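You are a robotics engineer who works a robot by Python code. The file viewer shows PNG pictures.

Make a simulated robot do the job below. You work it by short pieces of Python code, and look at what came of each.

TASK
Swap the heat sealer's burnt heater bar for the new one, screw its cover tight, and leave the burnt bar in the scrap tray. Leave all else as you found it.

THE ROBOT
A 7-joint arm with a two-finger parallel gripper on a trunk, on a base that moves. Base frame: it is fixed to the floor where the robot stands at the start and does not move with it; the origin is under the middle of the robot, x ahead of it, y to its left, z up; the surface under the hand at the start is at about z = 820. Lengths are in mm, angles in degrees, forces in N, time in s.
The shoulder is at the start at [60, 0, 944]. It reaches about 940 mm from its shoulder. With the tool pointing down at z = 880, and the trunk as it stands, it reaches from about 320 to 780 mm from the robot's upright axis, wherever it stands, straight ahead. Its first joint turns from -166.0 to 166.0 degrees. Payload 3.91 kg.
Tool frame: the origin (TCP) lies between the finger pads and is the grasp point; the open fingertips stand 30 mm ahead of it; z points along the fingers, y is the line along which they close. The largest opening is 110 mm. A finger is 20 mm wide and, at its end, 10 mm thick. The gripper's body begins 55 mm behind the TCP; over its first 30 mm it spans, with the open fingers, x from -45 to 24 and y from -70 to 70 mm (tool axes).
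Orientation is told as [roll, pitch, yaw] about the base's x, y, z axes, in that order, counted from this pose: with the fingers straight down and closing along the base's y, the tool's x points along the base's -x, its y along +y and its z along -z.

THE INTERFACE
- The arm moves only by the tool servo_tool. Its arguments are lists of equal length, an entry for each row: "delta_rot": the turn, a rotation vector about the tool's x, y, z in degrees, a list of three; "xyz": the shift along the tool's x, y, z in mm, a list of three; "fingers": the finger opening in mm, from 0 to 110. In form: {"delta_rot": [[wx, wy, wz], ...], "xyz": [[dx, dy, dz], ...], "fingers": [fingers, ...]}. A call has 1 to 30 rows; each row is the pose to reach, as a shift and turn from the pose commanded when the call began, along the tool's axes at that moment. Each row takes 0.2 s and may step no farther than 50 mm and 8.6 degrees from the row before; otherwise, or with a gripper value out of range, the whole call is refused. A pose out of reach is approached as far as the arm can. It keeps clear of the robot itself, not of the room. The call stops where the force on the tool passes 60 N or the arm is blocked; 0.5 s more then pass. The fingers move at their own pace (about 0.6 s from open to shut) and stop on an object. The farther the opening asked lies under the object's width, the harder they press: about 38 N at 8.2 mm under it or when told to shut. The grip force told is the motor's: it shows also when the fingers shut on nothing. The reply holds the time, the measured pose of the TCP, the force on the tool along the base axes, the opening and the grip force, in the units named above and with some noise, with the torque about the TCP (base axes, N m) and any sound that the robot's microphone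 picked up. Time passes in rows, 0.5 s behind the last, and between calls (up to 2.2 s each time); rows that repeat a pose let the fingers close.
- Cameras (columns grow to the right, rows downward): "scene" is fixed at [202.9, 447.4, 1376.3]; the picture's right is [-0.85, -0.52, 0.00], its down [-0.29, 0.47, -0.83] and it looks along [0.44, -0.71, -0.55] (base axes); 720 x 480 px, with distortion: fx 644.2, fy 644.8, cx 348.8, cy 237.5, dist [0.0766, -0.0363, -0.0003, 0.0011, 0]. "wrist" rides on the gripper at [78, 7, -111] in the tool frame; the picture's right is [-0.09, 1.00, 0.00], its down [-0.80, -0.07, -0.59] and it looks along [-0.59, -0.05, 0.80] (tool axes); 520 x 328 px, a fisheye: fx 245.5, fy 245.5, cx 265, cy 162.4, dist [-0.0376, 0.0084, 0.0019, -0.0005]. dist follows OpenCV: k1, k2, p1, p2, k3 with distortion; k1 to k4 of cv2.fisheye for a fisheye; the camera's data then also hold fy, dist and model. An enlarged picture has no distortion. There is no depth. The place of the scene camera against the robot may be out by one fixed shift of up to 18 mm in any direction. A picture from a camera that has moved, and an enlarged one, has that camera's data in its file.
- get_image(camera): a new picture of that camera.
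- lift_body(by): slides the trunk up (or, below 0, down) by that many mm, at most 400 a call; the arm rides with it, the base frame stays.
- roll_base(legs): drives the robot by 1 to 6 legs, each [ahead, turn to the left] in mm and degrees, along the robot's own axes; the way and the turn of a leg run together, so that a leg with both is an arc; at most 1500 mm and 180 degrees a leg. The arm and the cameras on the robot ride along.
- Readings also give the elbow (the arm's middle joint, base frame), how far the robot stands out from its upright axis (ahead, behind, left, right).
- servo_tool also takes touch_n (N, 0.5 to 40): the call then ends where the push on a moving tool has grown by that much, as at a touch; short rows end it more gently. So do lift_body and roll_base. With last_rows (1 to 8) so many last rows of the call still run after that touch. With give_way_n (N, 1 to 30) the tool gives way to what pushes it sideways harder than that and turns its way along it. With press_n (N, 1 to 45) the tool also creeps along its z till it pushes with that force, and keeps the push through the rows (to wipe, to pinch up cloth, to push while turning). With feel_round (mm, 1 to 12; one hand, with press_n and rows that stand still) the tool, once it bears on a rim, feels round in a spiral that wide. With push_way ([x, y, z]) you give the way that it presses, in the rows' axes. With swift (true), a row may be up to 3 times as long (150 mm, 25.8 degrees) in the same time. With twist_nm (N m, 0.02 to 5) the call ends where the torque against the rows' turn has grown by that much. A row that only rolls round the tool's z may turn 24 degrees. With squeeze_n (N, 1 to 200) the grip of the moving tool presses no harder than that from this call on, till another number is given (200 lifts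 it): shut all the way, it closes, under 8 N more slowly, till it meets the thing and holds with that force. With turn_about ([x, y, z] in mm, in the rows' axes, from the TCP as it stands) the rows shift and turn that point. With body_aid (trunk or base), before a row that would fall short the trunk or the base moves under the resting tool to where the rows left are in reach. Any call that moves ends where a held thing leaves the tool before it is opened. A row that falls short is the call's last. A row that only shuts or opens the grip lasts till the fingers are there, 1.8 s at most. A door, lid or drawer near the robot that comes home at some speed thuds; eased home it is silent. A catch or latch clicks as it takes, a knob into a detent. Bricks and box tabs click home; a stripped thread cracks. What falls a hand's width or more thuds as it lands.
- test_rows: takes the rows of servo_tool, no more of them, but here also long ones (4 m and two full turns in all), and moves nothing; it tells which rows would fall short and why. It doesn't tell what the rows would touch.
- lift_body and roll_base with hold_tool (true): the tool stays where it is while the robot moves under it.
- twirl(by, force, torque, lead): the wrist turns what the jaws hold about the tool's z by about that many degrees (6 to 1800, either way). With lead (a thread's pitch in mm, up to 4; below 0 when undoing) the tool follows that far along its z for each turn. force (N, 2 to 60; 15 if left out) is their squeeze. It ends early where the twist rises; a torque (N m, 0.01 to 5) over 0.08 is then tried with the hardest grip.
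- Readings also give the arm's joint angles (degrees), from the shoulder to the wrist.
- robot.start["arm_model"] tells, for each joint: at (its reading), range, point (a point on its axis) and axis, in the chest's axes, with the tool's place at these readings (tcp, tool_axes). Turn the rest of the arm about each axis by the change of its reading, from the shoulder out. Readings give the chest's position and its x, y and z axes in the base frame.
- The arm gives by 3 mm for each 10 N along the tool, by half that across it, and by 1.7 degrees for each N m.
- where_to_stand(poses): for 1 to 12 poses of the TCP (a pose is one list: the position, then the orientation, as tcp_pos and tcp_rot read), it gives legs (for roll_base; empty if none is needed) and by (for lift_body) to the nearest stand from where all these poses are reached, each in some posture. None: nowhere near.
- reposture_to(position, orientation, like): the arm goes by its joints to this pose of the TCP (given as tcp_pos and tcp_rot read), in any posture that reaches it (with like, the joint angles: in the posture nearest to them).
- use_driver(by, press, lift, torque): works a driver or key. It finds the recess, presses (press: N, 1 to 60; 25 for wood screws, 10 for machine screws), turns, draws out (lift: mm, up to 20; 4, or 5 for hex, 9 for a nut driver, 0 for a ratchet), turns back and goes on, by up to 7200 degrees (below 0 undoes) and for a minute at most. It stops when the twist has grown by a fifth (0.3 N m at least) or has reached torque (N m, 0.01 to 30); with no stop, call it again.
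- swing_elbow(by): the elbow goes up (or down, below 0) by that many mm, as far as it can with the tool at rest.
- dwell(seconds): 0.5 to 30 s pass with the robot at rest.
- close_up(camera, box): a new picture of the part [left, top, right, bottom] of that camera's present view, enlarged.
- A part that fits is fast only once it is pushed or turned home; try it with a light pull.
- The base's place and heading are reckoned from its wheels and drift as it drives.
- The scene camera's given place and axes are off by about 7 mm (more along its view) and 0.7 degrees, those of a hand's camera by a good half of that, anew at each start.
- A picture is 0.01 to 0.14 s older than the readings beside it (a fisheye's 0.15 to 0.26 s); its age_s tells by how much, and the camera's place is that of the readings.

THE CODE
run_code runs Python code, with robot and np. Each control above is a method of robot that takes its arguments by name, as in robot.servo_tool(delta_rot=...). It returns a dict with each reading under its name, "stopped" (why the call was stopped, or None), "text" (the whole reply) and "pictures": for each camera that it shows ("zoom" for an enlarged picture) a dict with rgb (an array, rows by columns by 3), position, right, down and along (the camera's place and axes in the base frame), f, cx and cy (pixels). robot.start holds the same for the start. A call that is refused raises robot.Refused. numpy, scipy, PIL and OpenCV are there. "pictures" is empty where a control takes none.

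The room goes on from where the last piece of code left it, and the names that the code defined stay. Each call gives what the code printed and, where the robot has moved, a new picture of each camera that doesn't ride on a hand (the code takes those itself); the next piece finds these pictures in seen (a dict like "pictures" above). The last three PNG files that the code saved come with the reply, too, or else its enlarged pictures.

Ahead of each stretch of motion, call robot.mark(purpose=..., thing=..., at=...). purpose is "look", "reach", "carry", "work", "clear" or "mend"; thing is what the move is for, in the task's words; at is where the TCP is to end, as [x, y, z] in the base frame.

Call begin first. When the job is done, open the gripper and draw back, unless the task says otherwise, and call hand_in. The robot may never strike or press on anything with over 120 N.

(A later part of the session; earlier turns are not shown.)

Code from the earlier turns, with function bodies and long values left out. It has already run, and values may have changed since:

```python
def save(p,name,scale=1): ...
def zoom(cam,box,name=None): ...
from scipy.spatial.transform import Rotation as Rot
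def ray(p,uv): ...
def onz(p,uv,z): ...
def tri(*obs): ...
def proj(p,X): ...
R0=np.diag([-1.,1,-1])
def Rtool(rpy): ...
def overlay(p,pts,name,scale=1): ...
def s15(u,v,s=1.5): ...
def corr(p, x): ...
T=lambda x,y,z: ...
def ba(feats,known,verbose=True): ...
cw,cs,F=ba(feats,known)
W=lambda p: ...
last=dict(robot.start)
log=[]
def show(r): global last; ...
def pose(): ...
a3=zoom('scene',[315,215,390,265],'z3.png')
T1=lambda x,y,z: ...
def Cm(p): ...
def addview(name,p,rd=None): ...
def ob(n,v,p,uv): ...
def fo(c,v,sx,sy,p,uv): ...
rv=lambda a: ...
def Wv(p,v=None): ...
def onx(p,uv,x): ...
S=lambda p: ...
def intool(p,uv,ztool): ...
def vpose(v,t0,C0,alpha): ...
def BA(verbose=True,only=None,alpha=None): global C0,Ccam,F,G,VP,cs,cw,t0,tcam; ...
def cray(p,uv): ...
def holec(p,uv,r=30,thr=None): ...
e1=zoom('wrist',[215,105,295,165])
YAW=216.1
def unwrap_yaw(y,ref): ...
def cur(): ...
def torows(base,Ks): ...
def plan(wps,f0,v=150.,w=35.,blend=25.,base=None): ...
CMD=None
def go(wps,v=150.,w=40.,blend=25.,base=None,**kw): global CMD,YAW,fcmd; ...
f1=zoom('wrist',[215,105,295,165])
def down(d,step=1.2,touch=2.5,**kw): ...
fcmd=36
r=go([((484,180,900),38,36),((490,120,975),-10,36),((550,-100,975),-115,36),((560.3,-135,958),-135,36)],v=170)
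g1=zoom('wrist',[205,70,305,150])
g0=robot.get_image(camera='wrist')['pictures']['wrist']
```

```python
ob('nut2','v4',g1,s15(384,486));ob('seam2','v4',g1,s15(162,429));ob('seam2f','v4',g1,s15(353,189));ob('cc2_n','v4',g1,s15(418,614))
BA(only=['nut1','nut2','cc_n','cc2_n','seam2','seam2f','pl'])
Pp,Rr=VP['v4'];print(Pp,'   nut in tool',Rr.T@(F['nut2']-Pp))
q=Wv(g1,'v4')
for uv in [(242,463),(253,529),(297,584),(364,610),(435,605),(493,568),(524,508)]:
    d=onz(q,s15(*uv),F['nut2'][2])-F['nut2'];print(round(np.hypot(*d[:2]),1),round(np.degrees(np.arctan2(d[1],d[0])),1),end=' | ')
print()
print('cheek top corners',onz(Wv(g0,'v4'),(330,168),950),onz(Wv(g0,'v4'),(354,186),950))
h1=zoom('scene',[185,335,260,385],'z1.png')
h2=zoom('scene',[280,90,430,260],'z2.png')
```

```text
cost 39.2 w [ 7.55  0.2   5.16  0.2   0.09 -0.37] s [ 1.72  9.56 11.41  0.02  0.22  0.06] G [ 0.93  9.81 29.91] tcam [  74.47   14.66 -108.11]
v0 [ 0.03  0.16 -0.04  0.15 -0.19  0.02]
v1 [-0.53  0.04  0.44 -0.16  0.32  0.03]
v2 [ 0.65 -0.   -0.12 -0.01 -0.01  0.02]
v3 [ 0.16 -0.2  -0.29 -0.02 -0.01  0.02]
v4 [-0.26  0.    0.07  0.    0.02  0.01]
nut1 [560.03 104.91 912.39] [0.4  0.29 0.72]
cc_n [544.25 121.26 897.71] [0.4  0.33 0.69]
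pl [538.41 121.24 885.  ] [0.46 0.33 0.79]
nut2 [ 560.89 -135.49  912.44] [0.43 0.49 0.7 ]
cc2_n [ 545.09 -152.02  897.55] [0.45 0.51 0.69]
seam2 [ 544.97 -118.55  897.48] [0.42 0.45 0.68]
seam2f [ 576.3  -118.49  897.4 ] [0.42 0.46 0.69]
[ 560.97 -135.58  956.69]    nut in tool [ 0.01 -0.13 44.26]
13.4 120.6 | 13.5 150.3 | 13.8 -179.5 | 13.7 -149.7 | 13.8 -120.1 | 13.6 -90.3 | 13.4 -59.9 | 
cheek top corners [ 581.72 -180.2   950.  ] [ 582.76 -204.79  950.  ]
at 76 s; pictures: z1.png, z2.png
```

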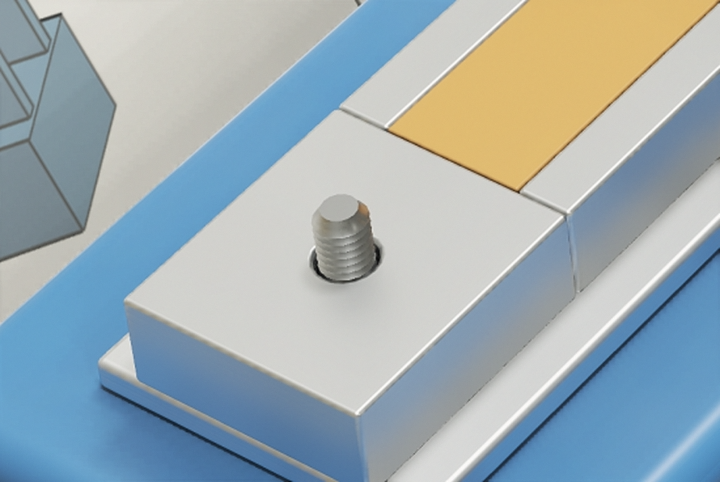

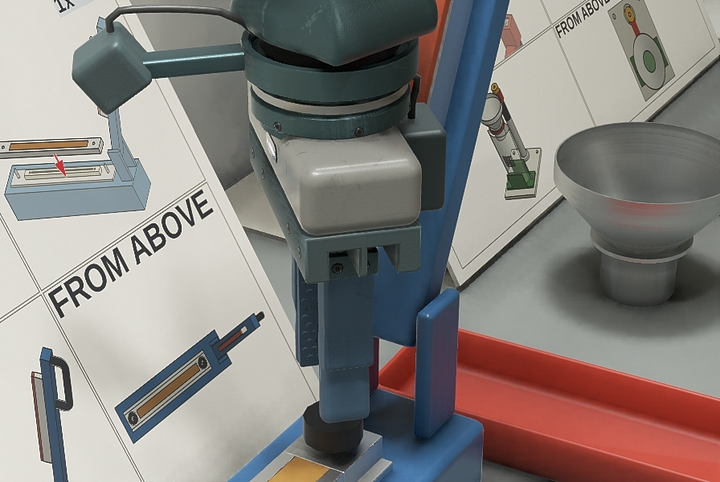

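```python
print('stud1 top',onx(S(h1),(338,207),560.0),'hole',onz(S(h1),(346,257),897.6))
robot.mark(purpose='reach',thing='far thumb nut of the cover',at=[560.9,-135.5,931.4])
r=show(robot.servo_tool(xyz=[[0,0,z] for z in (4,12,20,24,25.3)],delta_rot=[[0,0,0]]*5,fingers=[36]*5))
i0=zoom('wrist',[215,105,295,165]);save(i0,'z1.png',1.5)
robot.mark(purpose='work',thing='far thumb nut of the cover',at=[560.9,-135.5,931.7])
ang=[0,-8,-22,-40,-58,-74,-85,-90]
r=show(robot.servo_tool(xyz=[[0,0,a/360] for a in ang],delta_rot=[[0,0,a] for a in ang],fingers=[17]*len(ang),squeeze_n=200));fcmd=17;YAW=-45
i1=zoom('wrist',[215,105,295,165]);save(i1,'z2.png',1.5)
h2=zoom('scene',[280,110,430,280],'z3.png')
```

```text
stud1 top [560.   104.8  904.64] hole [559.87 104.85 897.6 ]
{'stopped': None, 'time_s': 77.5, 'tcp_pos': [561.6, -135.0, 933.5], 'tcp_rot': [0.0, -0.1, -134.9], 'force': [-0.2, 1.1, -0.3], 'wrist_torque': [0.0, -0.02, -0.03], 'opening': 36.4, 'grip_force': 0.0, 'joint angles': [13.0, 25.0, -2.7, 93.6, 1.3, 61.5, 118.8], "joints allow a turn about the tool's z of": [60.0, -340.0]}
{'stopped': None, 'time_s': 79.7, 'tcp_pos': [559.5, -134.2, 932.2], 'tcp_rot': [-0.1, 0.3, -45.3], 'force': [-3.9, 1.8, 0.2], 'wrist_torque': [-0.01, 0.31, -0.02], 'opening': 25.8, 'grip_force': 32.9, 'joint angles': [27.0, 25.5, 16.1, 93.9, -7.8, 62.0, 36.4], "joints allow a turn about the tool's z of": [150.0, -250.0]}
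at 80 s; pictures: scene, z1.png, z2.png, z3.png
```

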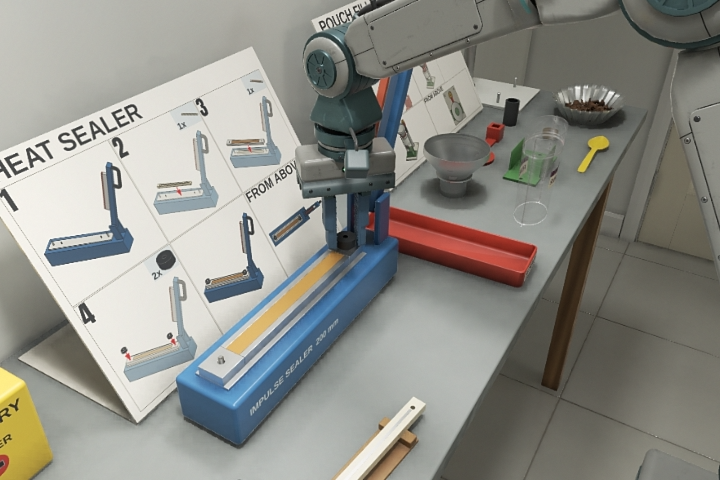

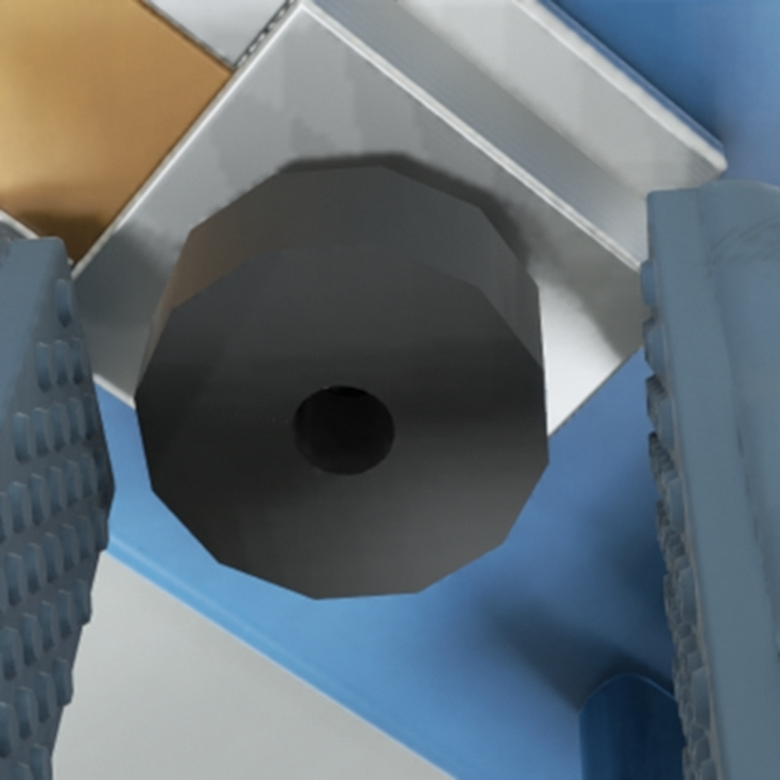

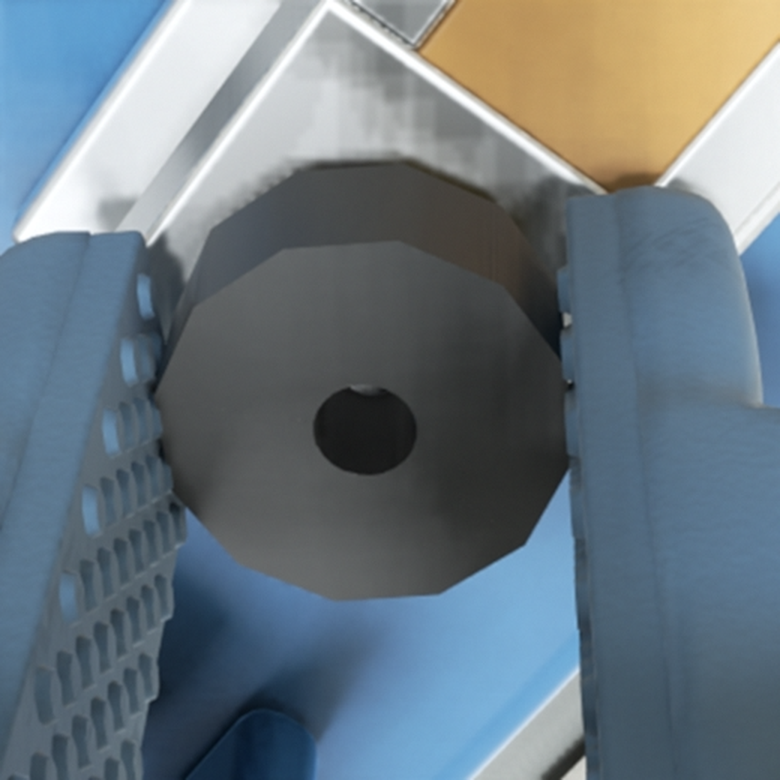

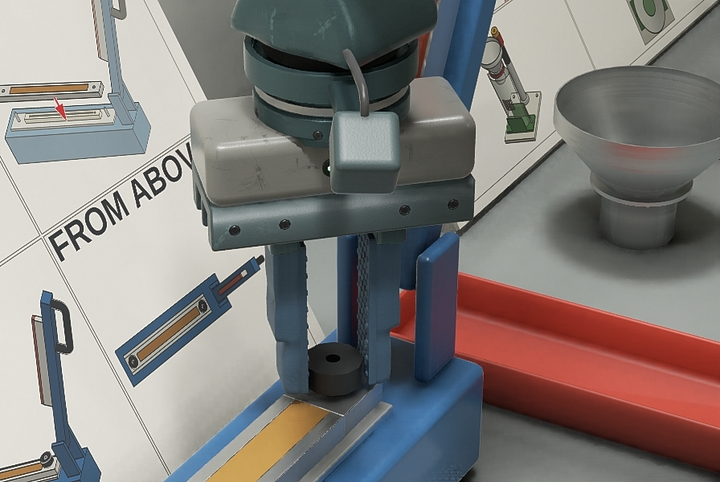

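```python
def brief(r):
    global last
    last=r;log.append({k:v for k,v in r.items() if k!='pictures'})
    print(r['stopped'],r['time_s'],r['tcp_pos'],r['tcp_rot'],'F',r['force'],'T',r['wrist_torque'],'op',r['opening'],r['grip_force'],'elbow',r['elbow'],[ (k,v) for k,v in r.items() if 'sound' in k or 'heard' in k]);return r
PROF=np.array([20,44,68,85,90.])
def undo(n,shift=(0,0,0),grip=20):
    sh=Rtool([0,0,-45]).T@np.array(shift,float);xyz=[];dr=[];fg=[]
    for i in range(n):
        z=-0.25*i
        xyz.append([0,0,0] if i==0 else list(sh+[0,0,z]));dr.append([0,0,0]);fg.append(34)
        for a in PROF: xyz.append(list(sh+[0,0,z]));dr.append([0,0,a]);fg.append(34)
        xyz.append(list(sh+[0,0,z]));dr.append([0,0,90]);fg.append(grip)
        for a in PROF: xyz.append(list(sh+[0,0,z-a/360]));dr.append([0,0,90-a]);fg.append(grip)
    return brief(robot.servo_tool(xyz=np.array(xyz,float).tolist(),delta_rot=np.array(dr,float).tolist(),fingers=fg))
def nut2z():
    p=zoom('scene',[315,215,390,265]);uv=proj(S(p),F['nut2']+[0,0,1.5]);h=holec(p,uv,r=42);return p,onx(S(p),h[0],F['nut2'][0]),h
print(nut2z()[1:], onx(S(a3),holec(a3,(292,209),r=42)[0],F['nut2'][0]))
robot.mark(purpose='work',thing='far thumb nut of the cover',at=[560.5,-135.2,936])
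r=undo(2,(-1.0,0.4,-0.4));fcmd=20
p,X,h=nut2z();print(X,h);save(p,'z1.png')
```

```text
(array([ 560.89, -135.33,  912.82]), (array([291.37, 207.22]), np.int64(1119))) [ 560.89 -135.47  912.48]
None 86.9 [560.3, -136.6, 932.9] [0.2, 0.0, -44.6] F [1.7, -1.7, -4.3] T [0.03, -0.01, -0.02] op 25.7 22.8 elbow [239.4, -78.1, 1273.4] []
[ 560.89 -135.36  913.29] (array([291.52, 204.07]), np.int64(1122))
at 87 s; pictures: scene, z1.png
```

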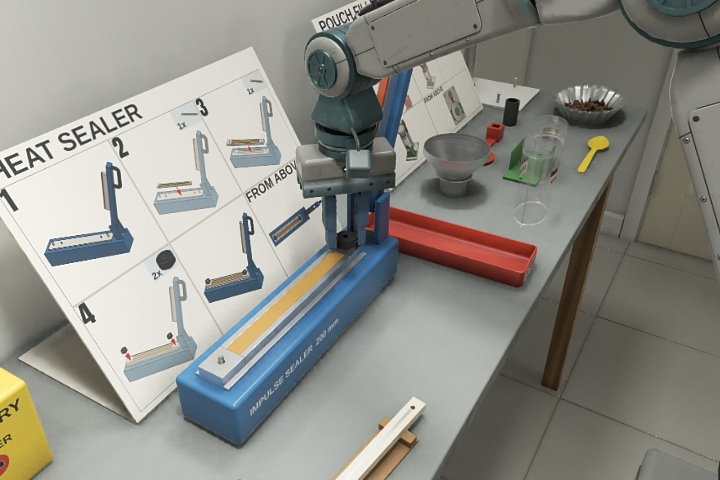

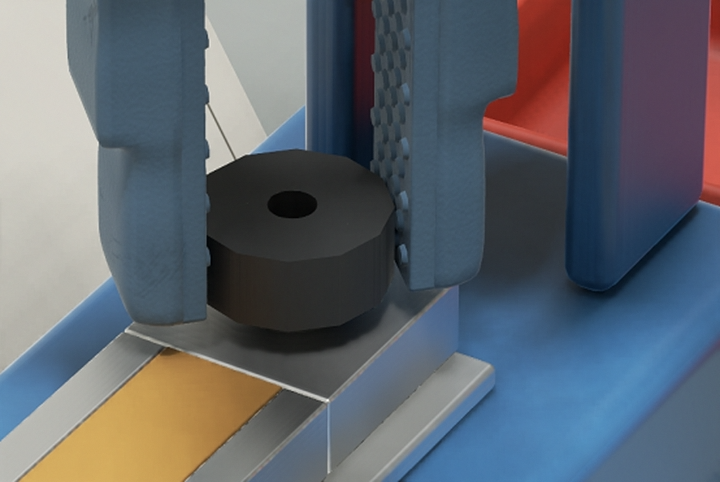

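```python
ns=3
for k in range(6):
    r=undo(2);ns+=2
    p,X,h=nut2z();print('   strokes',ns,X)
    if r['stopped'] or np.linalg.norm(r['force'])>12: break
save(p,'z1.png')
```

```text
None 93.7 [559.6, -134.6, 935.9] [0.1, 0.3, -44.5] F [-3.4, 1.5, 0.7] T [0.0, -0.03, -0.06] op 25.7 22.3 elbow [240.0, -76.7, 1270.7] []
   strokes 5 [ 560.89 -135.34  913.81]
None 100.3 [560.7, -135.5, 935.4] [0.1, 0.0, -44.6] F [-3.0, -1.3, 0.7] T [-0.02, -0.01, -0.02] op 25.6 23.2 elbow [239.3, -73.8, 1271.4] []
   strokes 7 [ 560.89 -135.33  914.31]
None 107.2 [559.9, -134.5, 935.9] [-0.1, -0.1, -44.7] F [-0.5, 0.0, 0.4] T [-0.05, 0.02, -0.05] op 25.8 22.8 elbow [239.7, -74.2, 1272.0] []
   strokes 9 [ 560.89 -135.36  914.78]
None 113.8 [559.6, -134.2, 935.5] [-0.1, 0.1, -44.8] F [-4.4, 0.9, 0.0] T [0.05, 0.03, -0.03] op 25.3 22.5 elbow [238.9, -75.3, 1276.4] []
   strokes 11 [ 560.89 -135.31  915.31]
None 120.8 [560.4, -135.0, 936.7] [0.1, -0.1, -44.7] F [0.8, -1.3, 0.8] T [-0.04, -0.03, -0.03] op 25.3 22.7 elbow [237.1, -73.5, 1276.1] []
   strokes 13 [ 560.89 -135.36  915.74]
None 127.4 [560.0, -133.6, 936.2] [0.0, -0.2, -44.7] F [-0.4, -0.7, 0.3] T [-0.03, 0.01, -0.04] op 24.7 22.4 elbow [240.3, -73.3, 1272.1] []
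   strokes 15 [ 560.89 -135.4   916.23]
at 127 s; pictures: scene, z1.png
```

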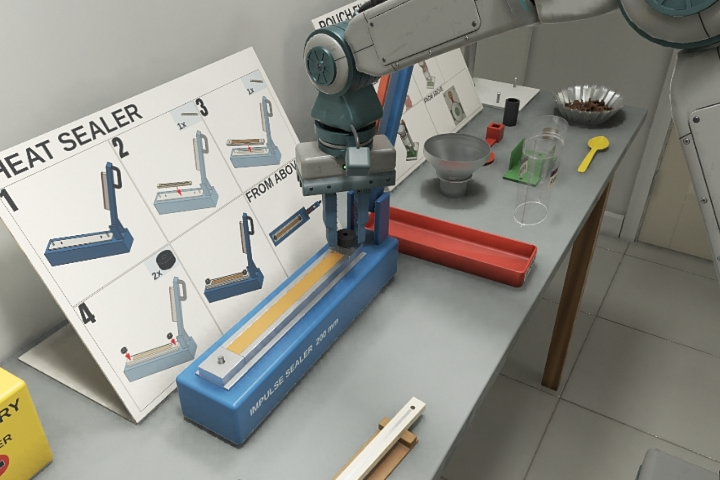

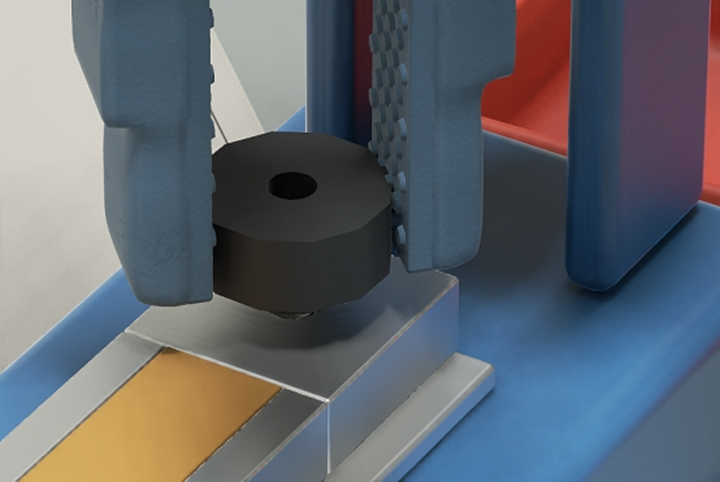

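```python
r=undo(1);ns+=1
p,X,h=nut2z();print('   strokes',ns,X)
r=down(-4,step=1.0,touch=4)
p=zoom('scene',[315,215,390,265],'z1.png')
i1=zoom('wrist',[215,105,295,165]);save(i1,'z2.png',1.5)
```

```text
None 130.8 [559.8, -133.3, 935.8] [0.0, 0.2, -44.5] F [-4.7, 0.6, 0.1] T [0.09, -0.09, -0.01] op 24.1 20.6 elbow [240.0, -71.1, 1274.5] []
   strokes 16 [ 560.89 -131.32  918.63]
{'stopped': "stopped in row 4: the force on the tool changed by as much as was asked; the commanded pose now lies on the row's line, as far along as the tool got", 'time_s': 132.0, 'tcp_pos': [559.8, -133.4, 935.8], 'tcp_rot': [0.0, 0.3, -44.5], 'force': [-1.9, 2.6, 0.5], 'wrist_torque': [0.07, 0.05, 0.03], 'opening': 24.1, 'grip_force': 20.5, 'joint angles': [23.9, 25.0, 11.7, 93.7, -5.4, 62.1, 33.6], "joints allow a turn about the tool's z of": [150.0, -250.0], 'stopped in row 4': "the force on the tool changed by as much as was asked; the commanded pose now lies on the row's line, as far along as the tool got"}
at 132 s; pictures: scene, z1.png, z2.png
```

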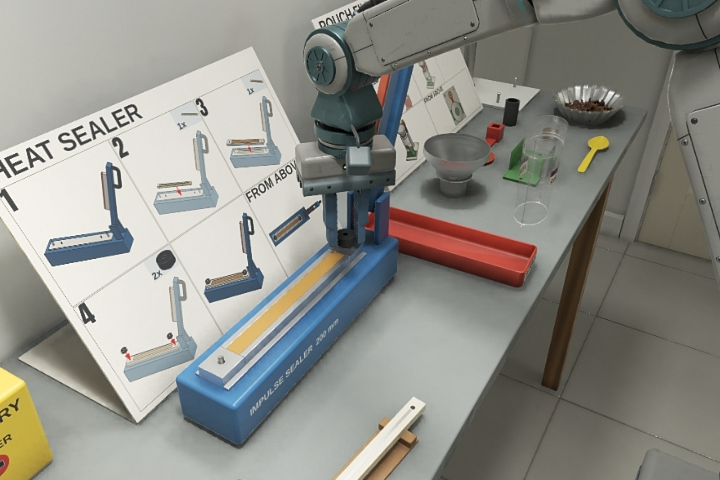

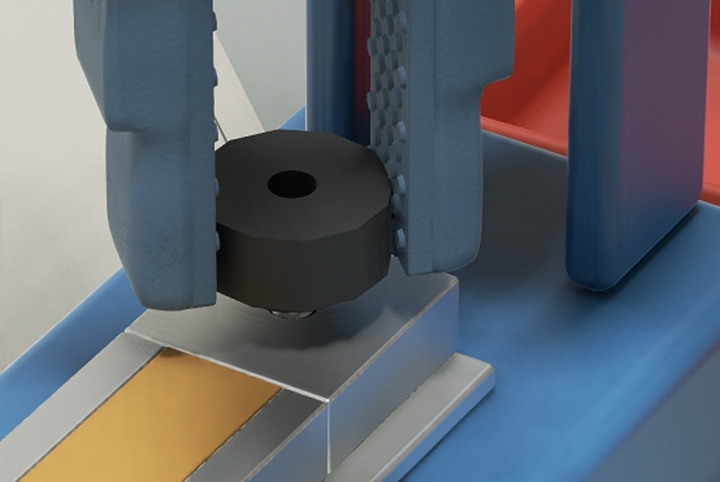

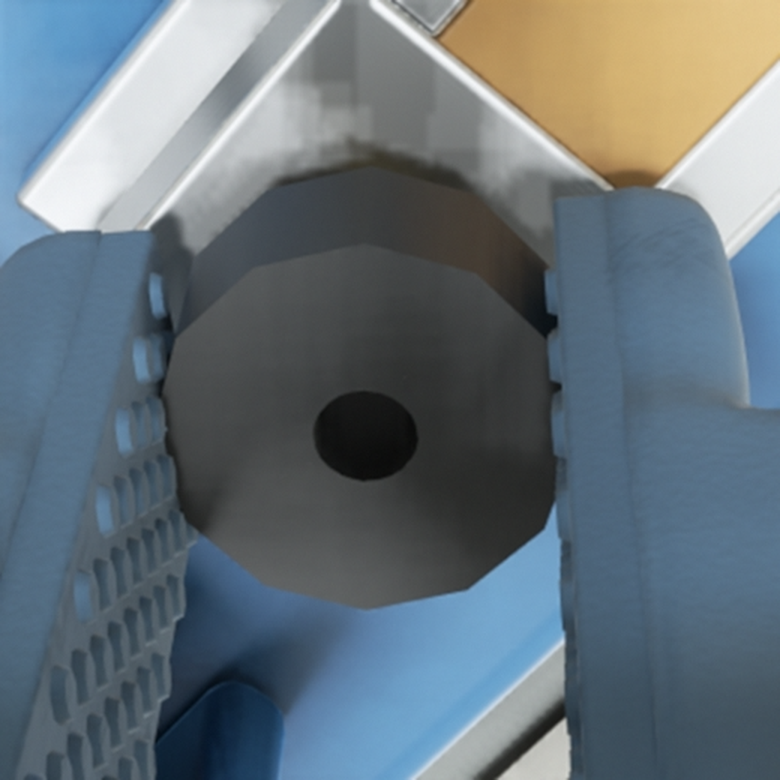

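```python
r=undo(1,(-0.2,0,0.8));ns+=1
r=down(-6,step=1.0,touch=4)
p=zoom('scene',[315,215,390,265],'z1.png')
i1=zoom('wrist',[215,105,295,165]);save(i1,'z2.png',1.5)
```

```text
None 135.7 [560.5, -135.7, 937.3] [0.1, -0.2, -45.0] F [0.7, -0.6, 0.6] T [0.0, 0.01, 0.01] op 24.2 19.2 elbow [239.4, -71.2, 1277.5] []
{'stopped': None, 'time_s': 137.4, 'tcp_pos': [560.2, -135.6, 943.7], 'tcp_rot': [0.1, -0.2, -45.2], 'force': [-0.1, -0.4, -0.6], 'wrist_torque': [-0.02, 0.0, -0.01], 'opening': 24.2, 'grip_force': 18.9, 'joint angles': [23.0, 24.2, 10.6, 93.7, -4.9, 62.3, 33.9], "joints allow a turn about the tool's z of": [150.0, -250.0]}
at 137 s; pictures: scene, z1.png, z2.png
```

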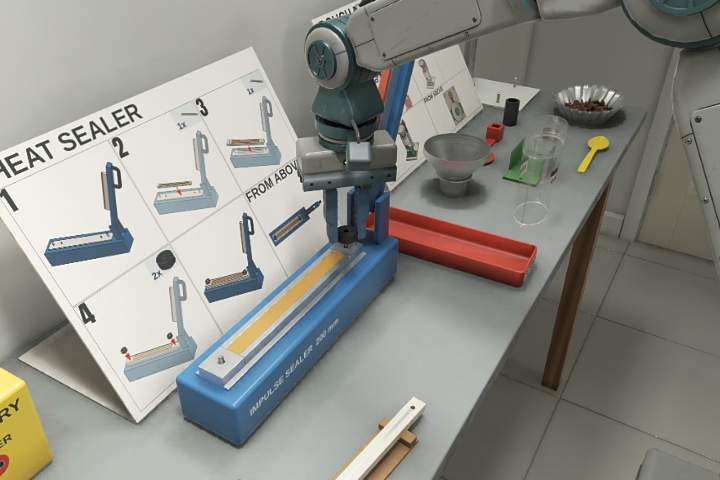

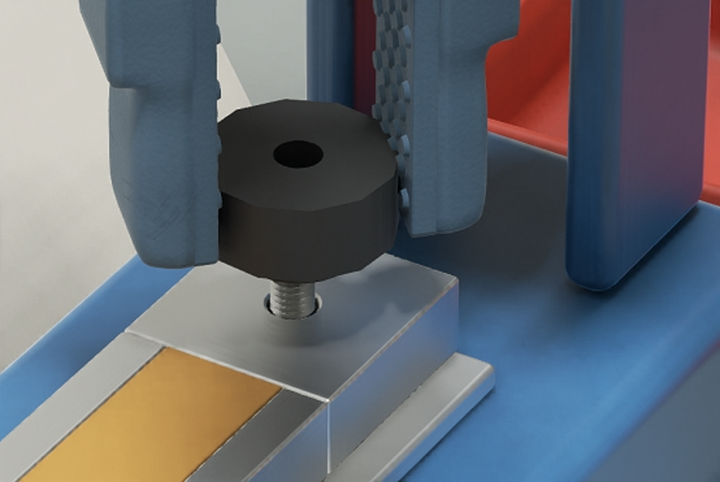

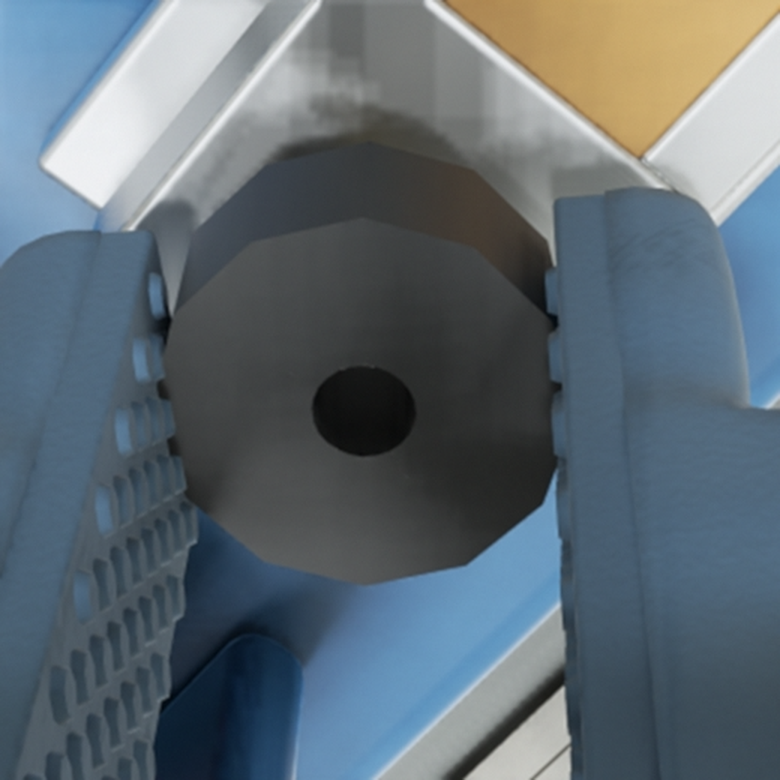

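```python
robot.mark(purpose='carry',thing='far thumb nut of the cover',at=[430,-195,853])
r=go([((560.2,-133,962),-48,20),((470,-150,960),-70,20),((430,-195,905),-90,20),((430,-195,860),-90,20)],v=140,blend=20)
r=down(12)
i2=zoom('wrist',[215,105,295,165]);save(i2,'z2.png',1.5)
```

```text
{'stopped': None, 'time_s': 140.0, 'tcp_pos': [430.9, -196.4, 858.7], 'tcp_rot': [-0.1, 0.2, -89.4], 'force': [0.0, 0.5, -0.9], 'wrist_torque': [0.01, 0.05, -0.03], 'opening': 24.2, 'grip_force': 18.4, 'joint angles': [27.2, 18.0, -0.9, 119.1, 0.7, 43.0, 60.8], "joints allow a turn about the tool's z of": [170.0, -290.0]}
{'stopped': "stopped in row 6: the force on the tool changed by as much as was asked; the commanded pose now lies on the row's line, as far along as the tool got", 'time_s': 141.7, 'tcp_pos': [430.1, -197.2, 854.6], 'tcp_rot': [-0.1, 0.2, -89.4], 'force': [-0.1, -0.2, 1.2], 'wrist_torque': [-0.04, -0.03, -0.02], 'opening': 24.2, 'grip_force': 18.8, 'joint angles': [27.1, 18.4, -0.9, 119.1, 0.7, 42.6, 60.9], "joints allow a turn about the tool's z of": [170.0, -290.0], 'stopped in row 6': "the force on the tool changed by as much as was asked; the commanded pose now lies on the row's line, as far along as the tool got"}
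at 142 s; pictures: scene, z2.png
```

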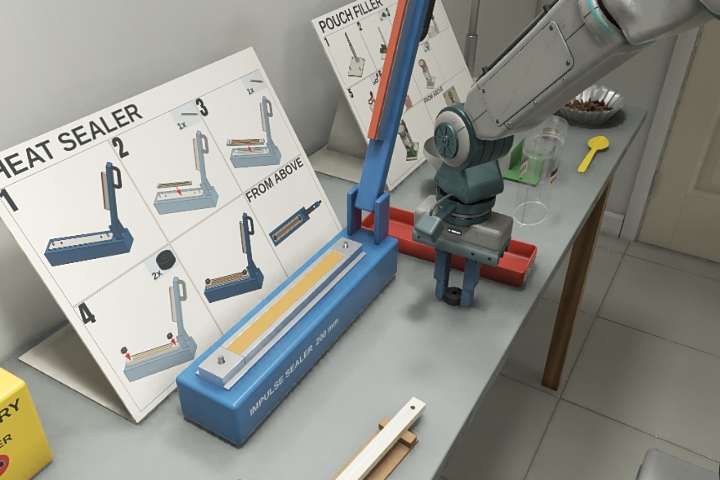

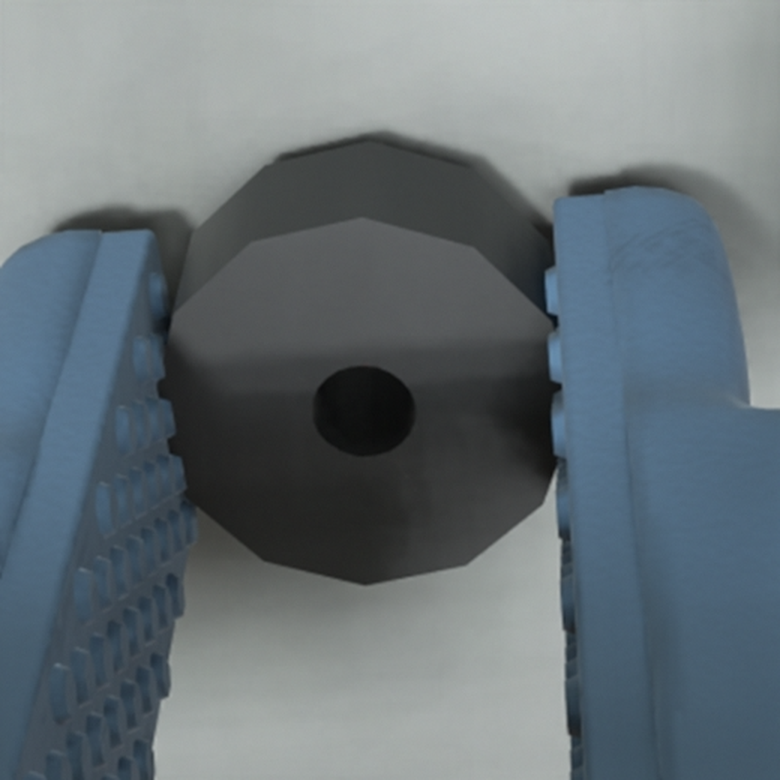

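```python
BOX1=[180,325,270,385];BOX2=[305,215,395,275]
ref_c1=zoom('scene',BOX1,'z1.png');ref_c2=zoom('scene',BOX2,'z2.png')
NUT2_SET=(np.array(last['tcp_pos']),-89.4)
robot.mark(purpose='clear',thing='far thumb nut of the cover',at=[430,-196,890])
r=brief(robot.servo_tool(xyz=[[0,0,0]],delta_rot=[[0,0,0]],fingers=[36]));fcmd=36
robot.mark(purpose='reach',thing='cover',at=[560.5,-15.3,917.5])
r=go([((430,-196,915),-89.6,40),((500,-100,965),-89.8,48),((560.5,-15.3,960),-89.8,48),((560.5,-15.3,938),-89.8,48)],v=170,blend=20)
g0=robot.get_image(camera='wrist')['pictures']['wrist'];addview('v5',g0)
overlay(Wv(g0),[F['cc2_n'],F['seam2'],F['seam2f'],F['seam'],F['cc_n'],F['cc_f']],'w1.png',2)
```

```text
None 142.2 [430.2, -197.2, 854.5] [-0.2, 0.3, -89.9] F [-0.6, -0.7, 0.1] T [-0.03, -0.01, -0.03] op 36.5 0.0 elbow [201.8, -72.8, 1289.8] []
{'stopped': None, 'time_s': 145.0, 'tcp_pos': [558.6, -11.7, 937.9], 'tcp_rot': [0.2, -0.4, -89.4], 'force': [-0.8, -0.2, -0.2], 'wrist_torque': [0.0, 0.01, -0.02], 'opening': 47.3, 'grip_force': 0.0, 'joint angles': [5.6, 21.7, 5.5, 98.0, -2.8, 60.2, 90.4], "joints allow a turn about the tool's z of": [90.0, -310.0]}
v5 cam in tool [  77.66    6.21 -112.22] [-27.66 -30.16  91.47]
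at 145 s; pictures: scene, z1.png, z2.png, w1.png
```

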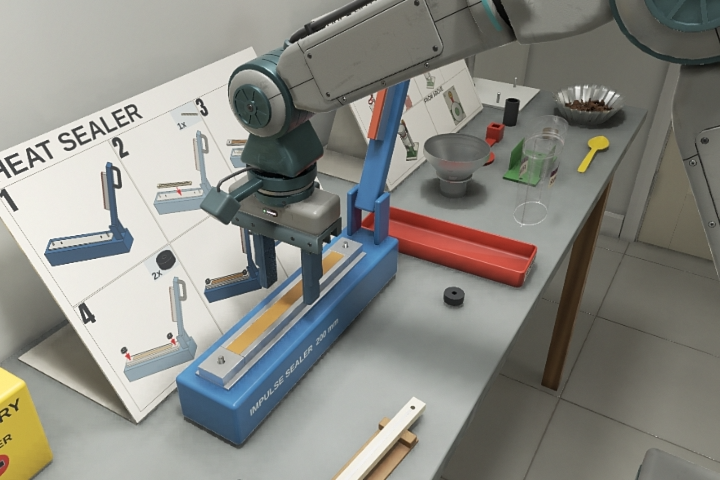

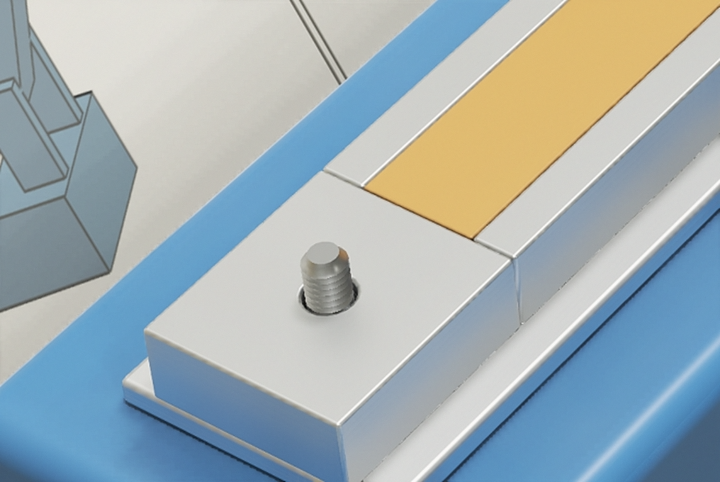

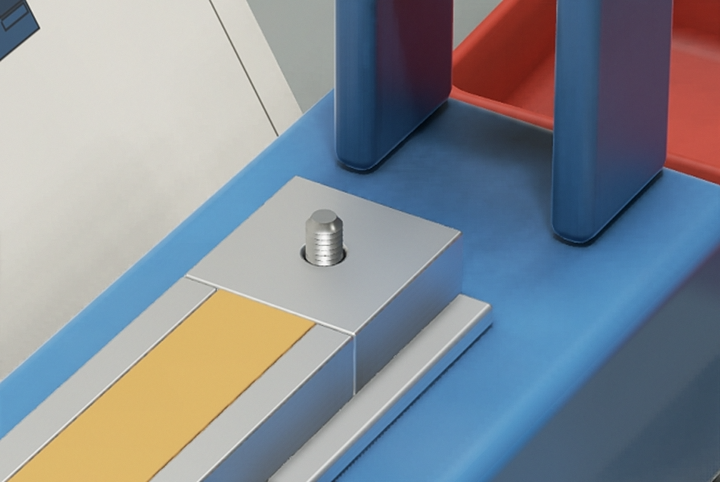

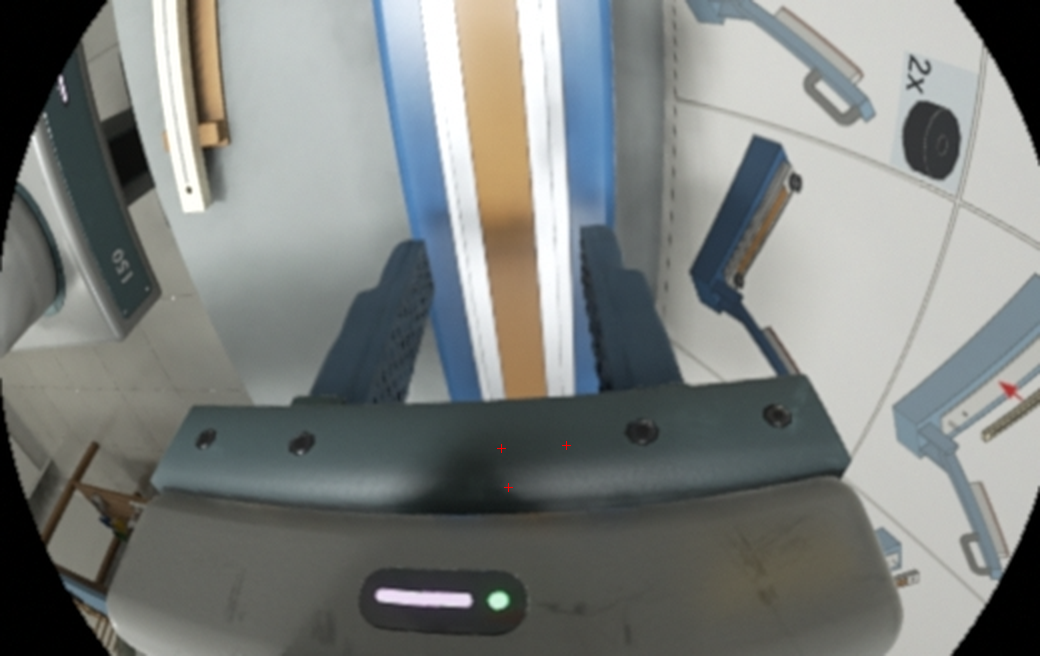

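```python
def now(p):
    v=dict(P=np.array(last['tcp_pos'],float),R=Rtool(last['tcp_rot']),cp=np.array(p['position'],float),C=Cm(p));return vpose(v,t0,C0,0.5)
def rpy_of(Rr): return Rot.from_matrix(Rr@R0.T).as_euler('xyz',degrees=True)
j1=zoom('wrist',[170,0,330,200]);Pp,Rr=now(j1);print(Pp,rpy_of(Rr),{k:j1[k] for k in('f','cx','cy')})
edge=[F['seam']+(F['seam2']-F['seam'])*t+[dx,0,0] for t in np.linspace(0,1,11) for dx in (0,31.4)]
overlay(Wv(j1,(Pp,Rr)),edge,'z1.png',2)
j2=zoom('wrist',[160,0,330,6]);print({k:j2[k] for k in('f','cx','cy')});overlay(Wv(j2,(Pp,Rr)),edge+[F['cc_n'],F['cc_f']],'z2.png',2)
j3=zoom('wrist',[75,75,115,115]);overlay(Wv(j3,(Pp,Rr)),[F['bh'],F['bc1']],'z3.png',1)
```

```text
[558.1  -12.09 937.96] [  0.23  -0.42 -89.37] {'f': 509.7, 'cx': 303.6, 'cy': 436.5}
{'f': 582.4, 'cx': 328.0, 'cy': 734.1}
at 145 s; pictures: z1.png, z2.png, z3.png
```

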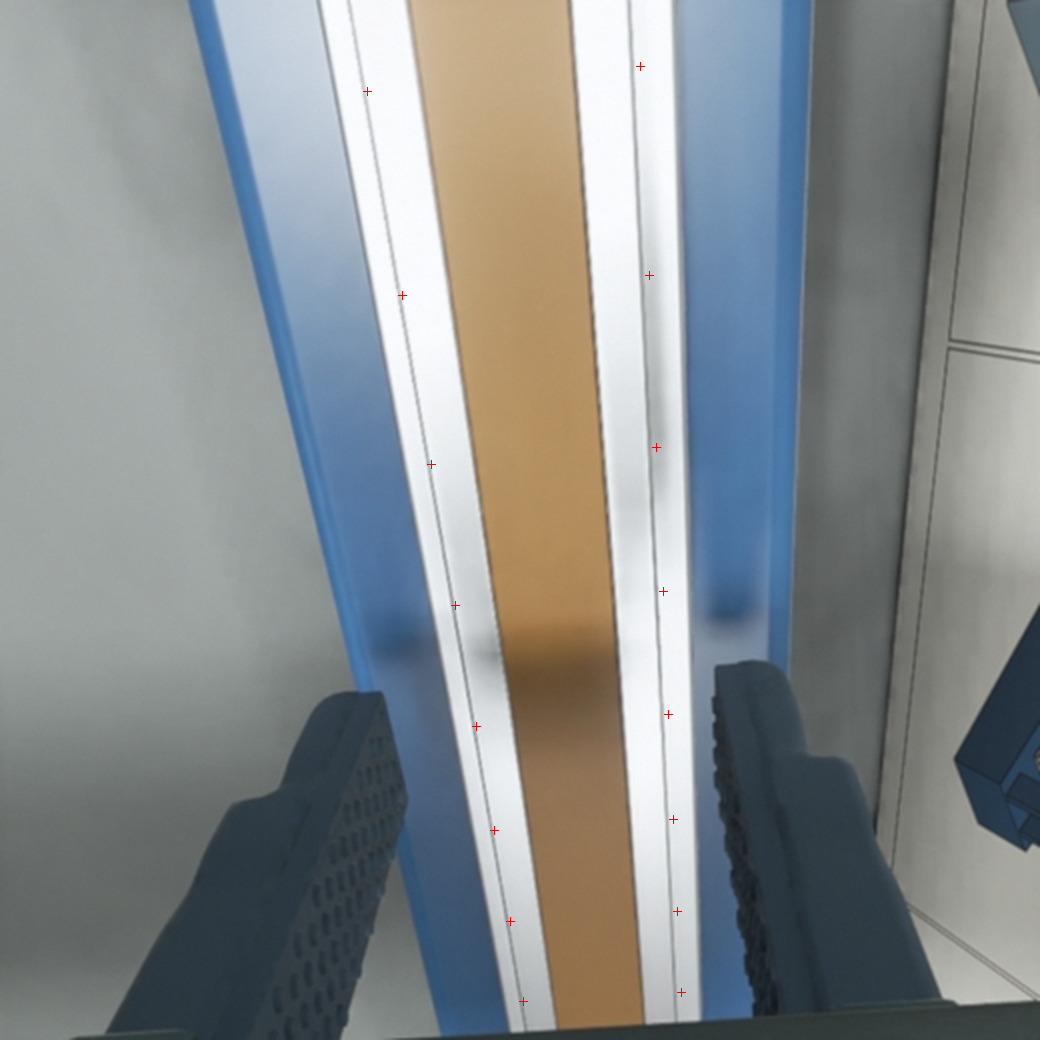

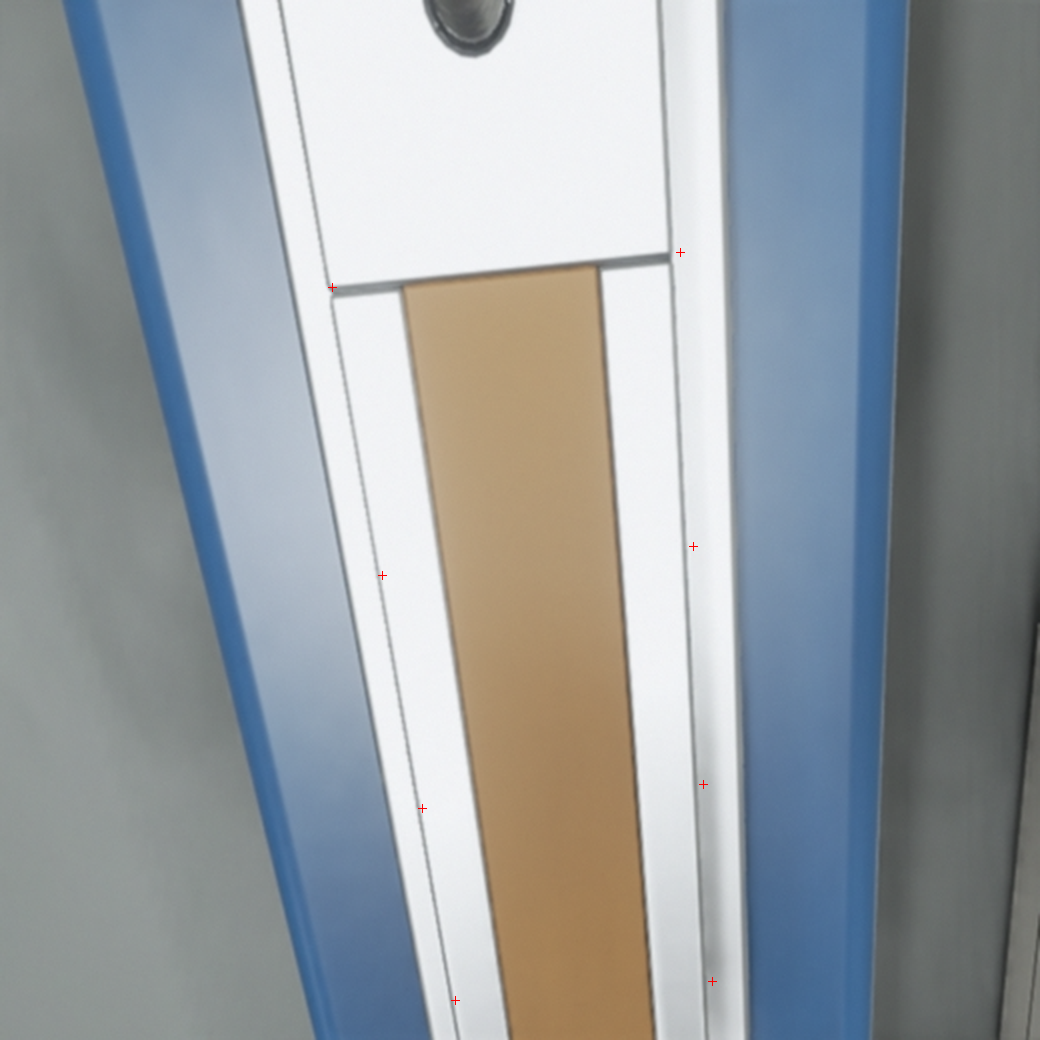

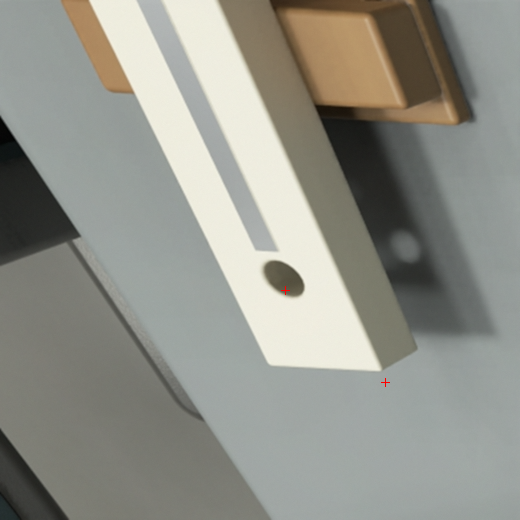

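```python
ob('bh','v5',j3,(283.5,278.5));ob('bc1','v5',j3,(381,370));ob('seam','v5',j2,s15(330,292,2))
r=go([((560.2,-15.3,918),-89.8,46)],v=50,base=(Pp,rpy_of(Rr)))
k1=zoom('scene',[240,250,360,330],'z1.png')
Pp,Rr=now(robot.get_image(camera='wrist')['pictures']['wrist']);print(Pp,rpy_of(Rr))
```

```text
{'stopped': None, 'time_s': 146.5, 'tcp_pos': [562.9, -16.6, 918.4], 'tcp_rot': [0.1, 0.1, -89.9], 'force': [0.6, 1.3, 0.3], 'wrist_torque': [-0.03, 0.02, -0.01], 'opening': 47.3, 'grip_force': 0.0, 'joint angles': [6.0, 23.6, 5.2, 98.6, -2.4, 57.9, 90.0], "joints allow a turn about the tool's z of": [90.0, -310.0]}
[562.5  -16.92 919.23] [  0.05   0.09 -89.87]
at 147 s; pictures: scene, z1.png
```

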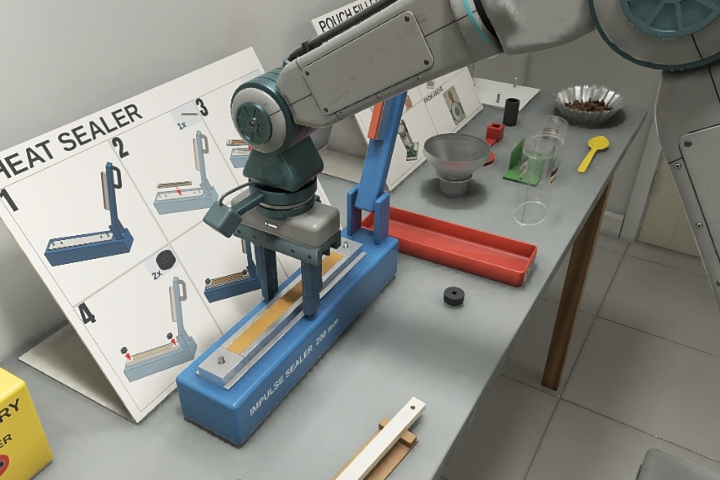

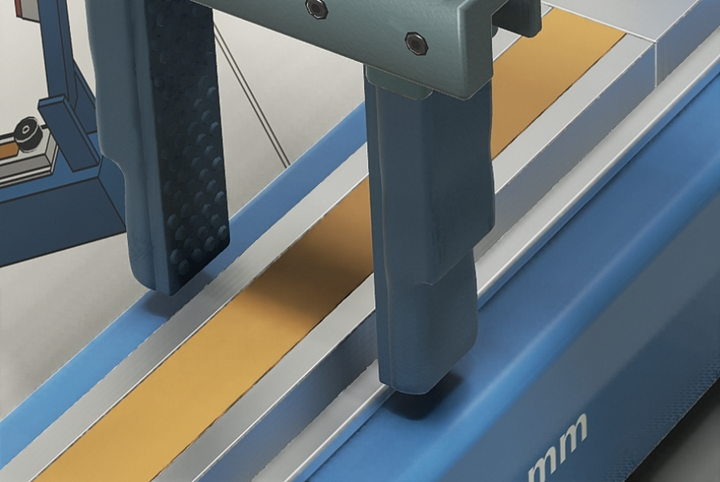

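```python
def rel(steps,fingers=None,rot=None,**kw):
    # steps: base-frame shifts from the commanded pose; rot: base-frame rotation vectors
    global fcmd
    Rr=Rtool(last['tcp_rot']);n=len(steps)
    fg=fingers if isinstance(fingers,(list,tuple)) else [fcmd if fingers is None else fingers]*n
    rot=rot if rot is not None else [[0,0,0]]*n
    r=robot.servo_tool(xyz=[(Rr.T@np.array(s,float)).round(3).tolist() for s in steps],delta_rot=[(Rr.T@np.array(s,float)).round(3).tolist() for s in rot],fingers=list(fg),**kw);fcmd=fg[-1]
    return brief(r)
def here():
    Pp,Rr=now(robot.get_image(camera='wrist')['pictures']['wrist']);return Pp,Rr
d=np.array([-2.0,1.2,-1.2])
r=rel([d*0.6,d,d],fingers=[42,38,22])
Pp,Rr=here();print(Pp,rpy_of(Rr))
cg1=zoom('wrist',[130,0,360,4]);overlay(Wv(cg1,(Pp,Rr)),edge+[F['cc_n'],F['cc_f']],'z2.png',2);COVER_GRIP=(Pp,Rr)
```

```text
None 147.6 [559.7, -14.4, 916.5] [0.1, 0.0, -89.9] F [-0.4, -0.1, -0.3] T [-0.01, -0.02, 0.02] op 31.1 33.7 elbow [244.9, -16.2, 1279.5] []
[559.35 -14.29 916.67] [  0.05   0.05 -89.93]
at 148 s; pictures: scene, z2.png
```

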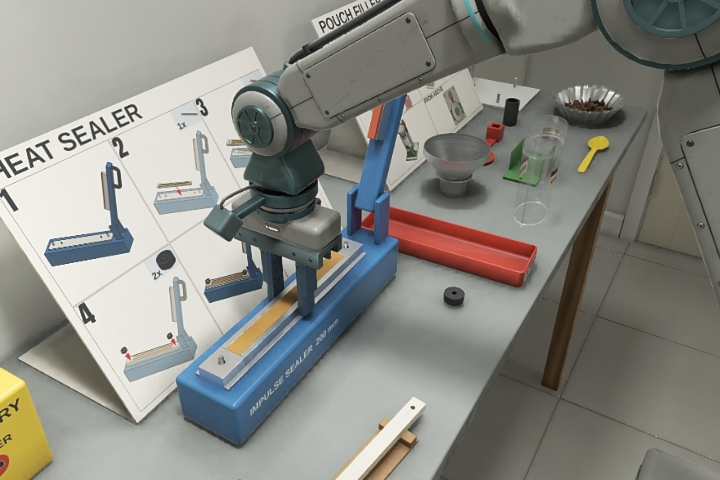

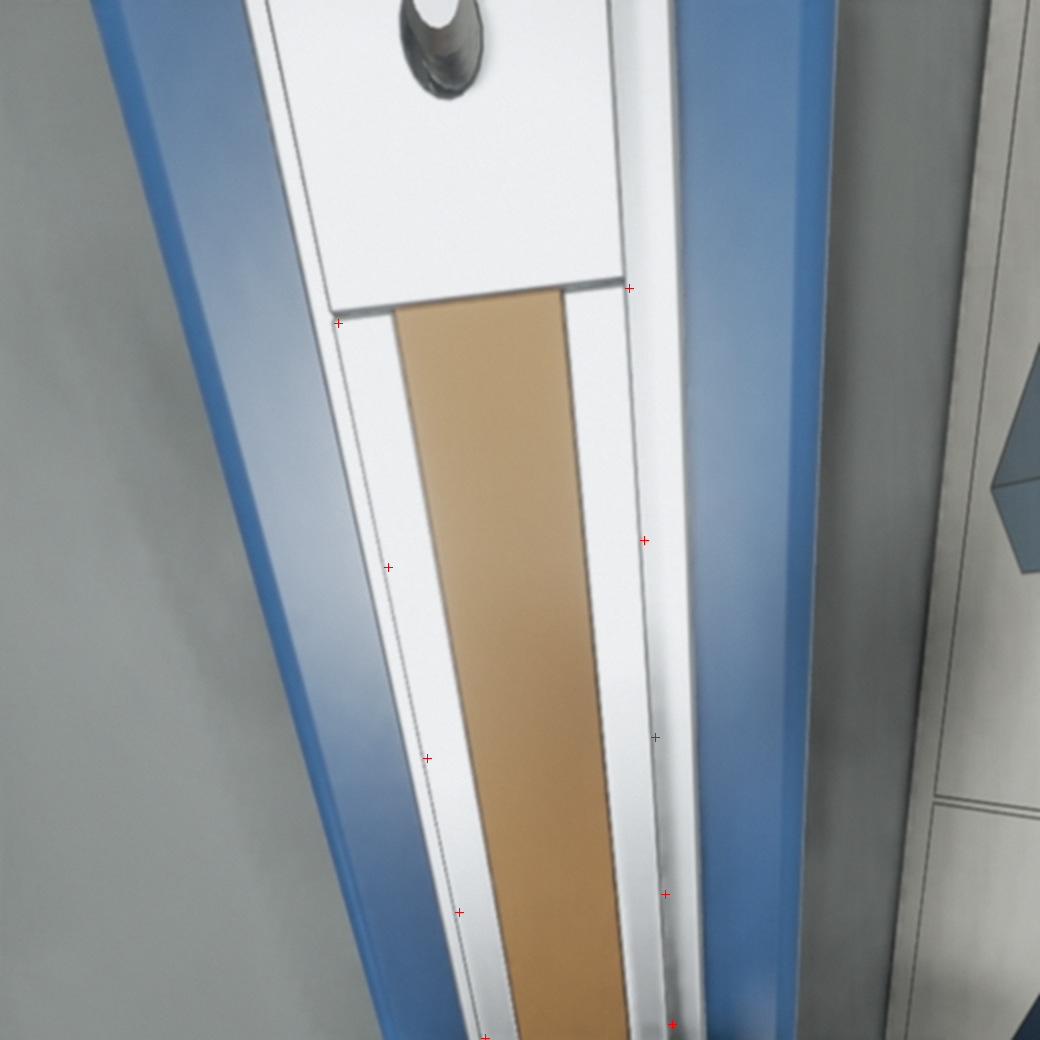

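```python
robot.mark(purpose='carry',thing='cover',at=[470,-15,852])
r=rel([[0,0,z] for z in (2,5,9,13,17,21,25,29)],touch_n=12)
Pp,Rr=here();print(Pp,rpy_of(Rr))
l1=zoom('scene',[165,305,285,385],'z1.png');l2=zoom('scene',[295,200,415,280],'z2.png')
cg2=zoom('wrist',[130,0,360,4]);save(cg2,'z3.png',1)
```

```text
None 149.7 [559.0, -14.7, 948.5] [0.1, 0.1, -89.9] F [-0.4, 0.0, -1.8] T [0.0, 0.0, -0.05] op 31.1 34.4 elbow [231.5, -14.9, 1284.4] []
[558.88 -14.4  947.35] [  0.08   0.07 -89.89]
at 150 s; pictures: scene, z1.png, z2.png, z3.png
```

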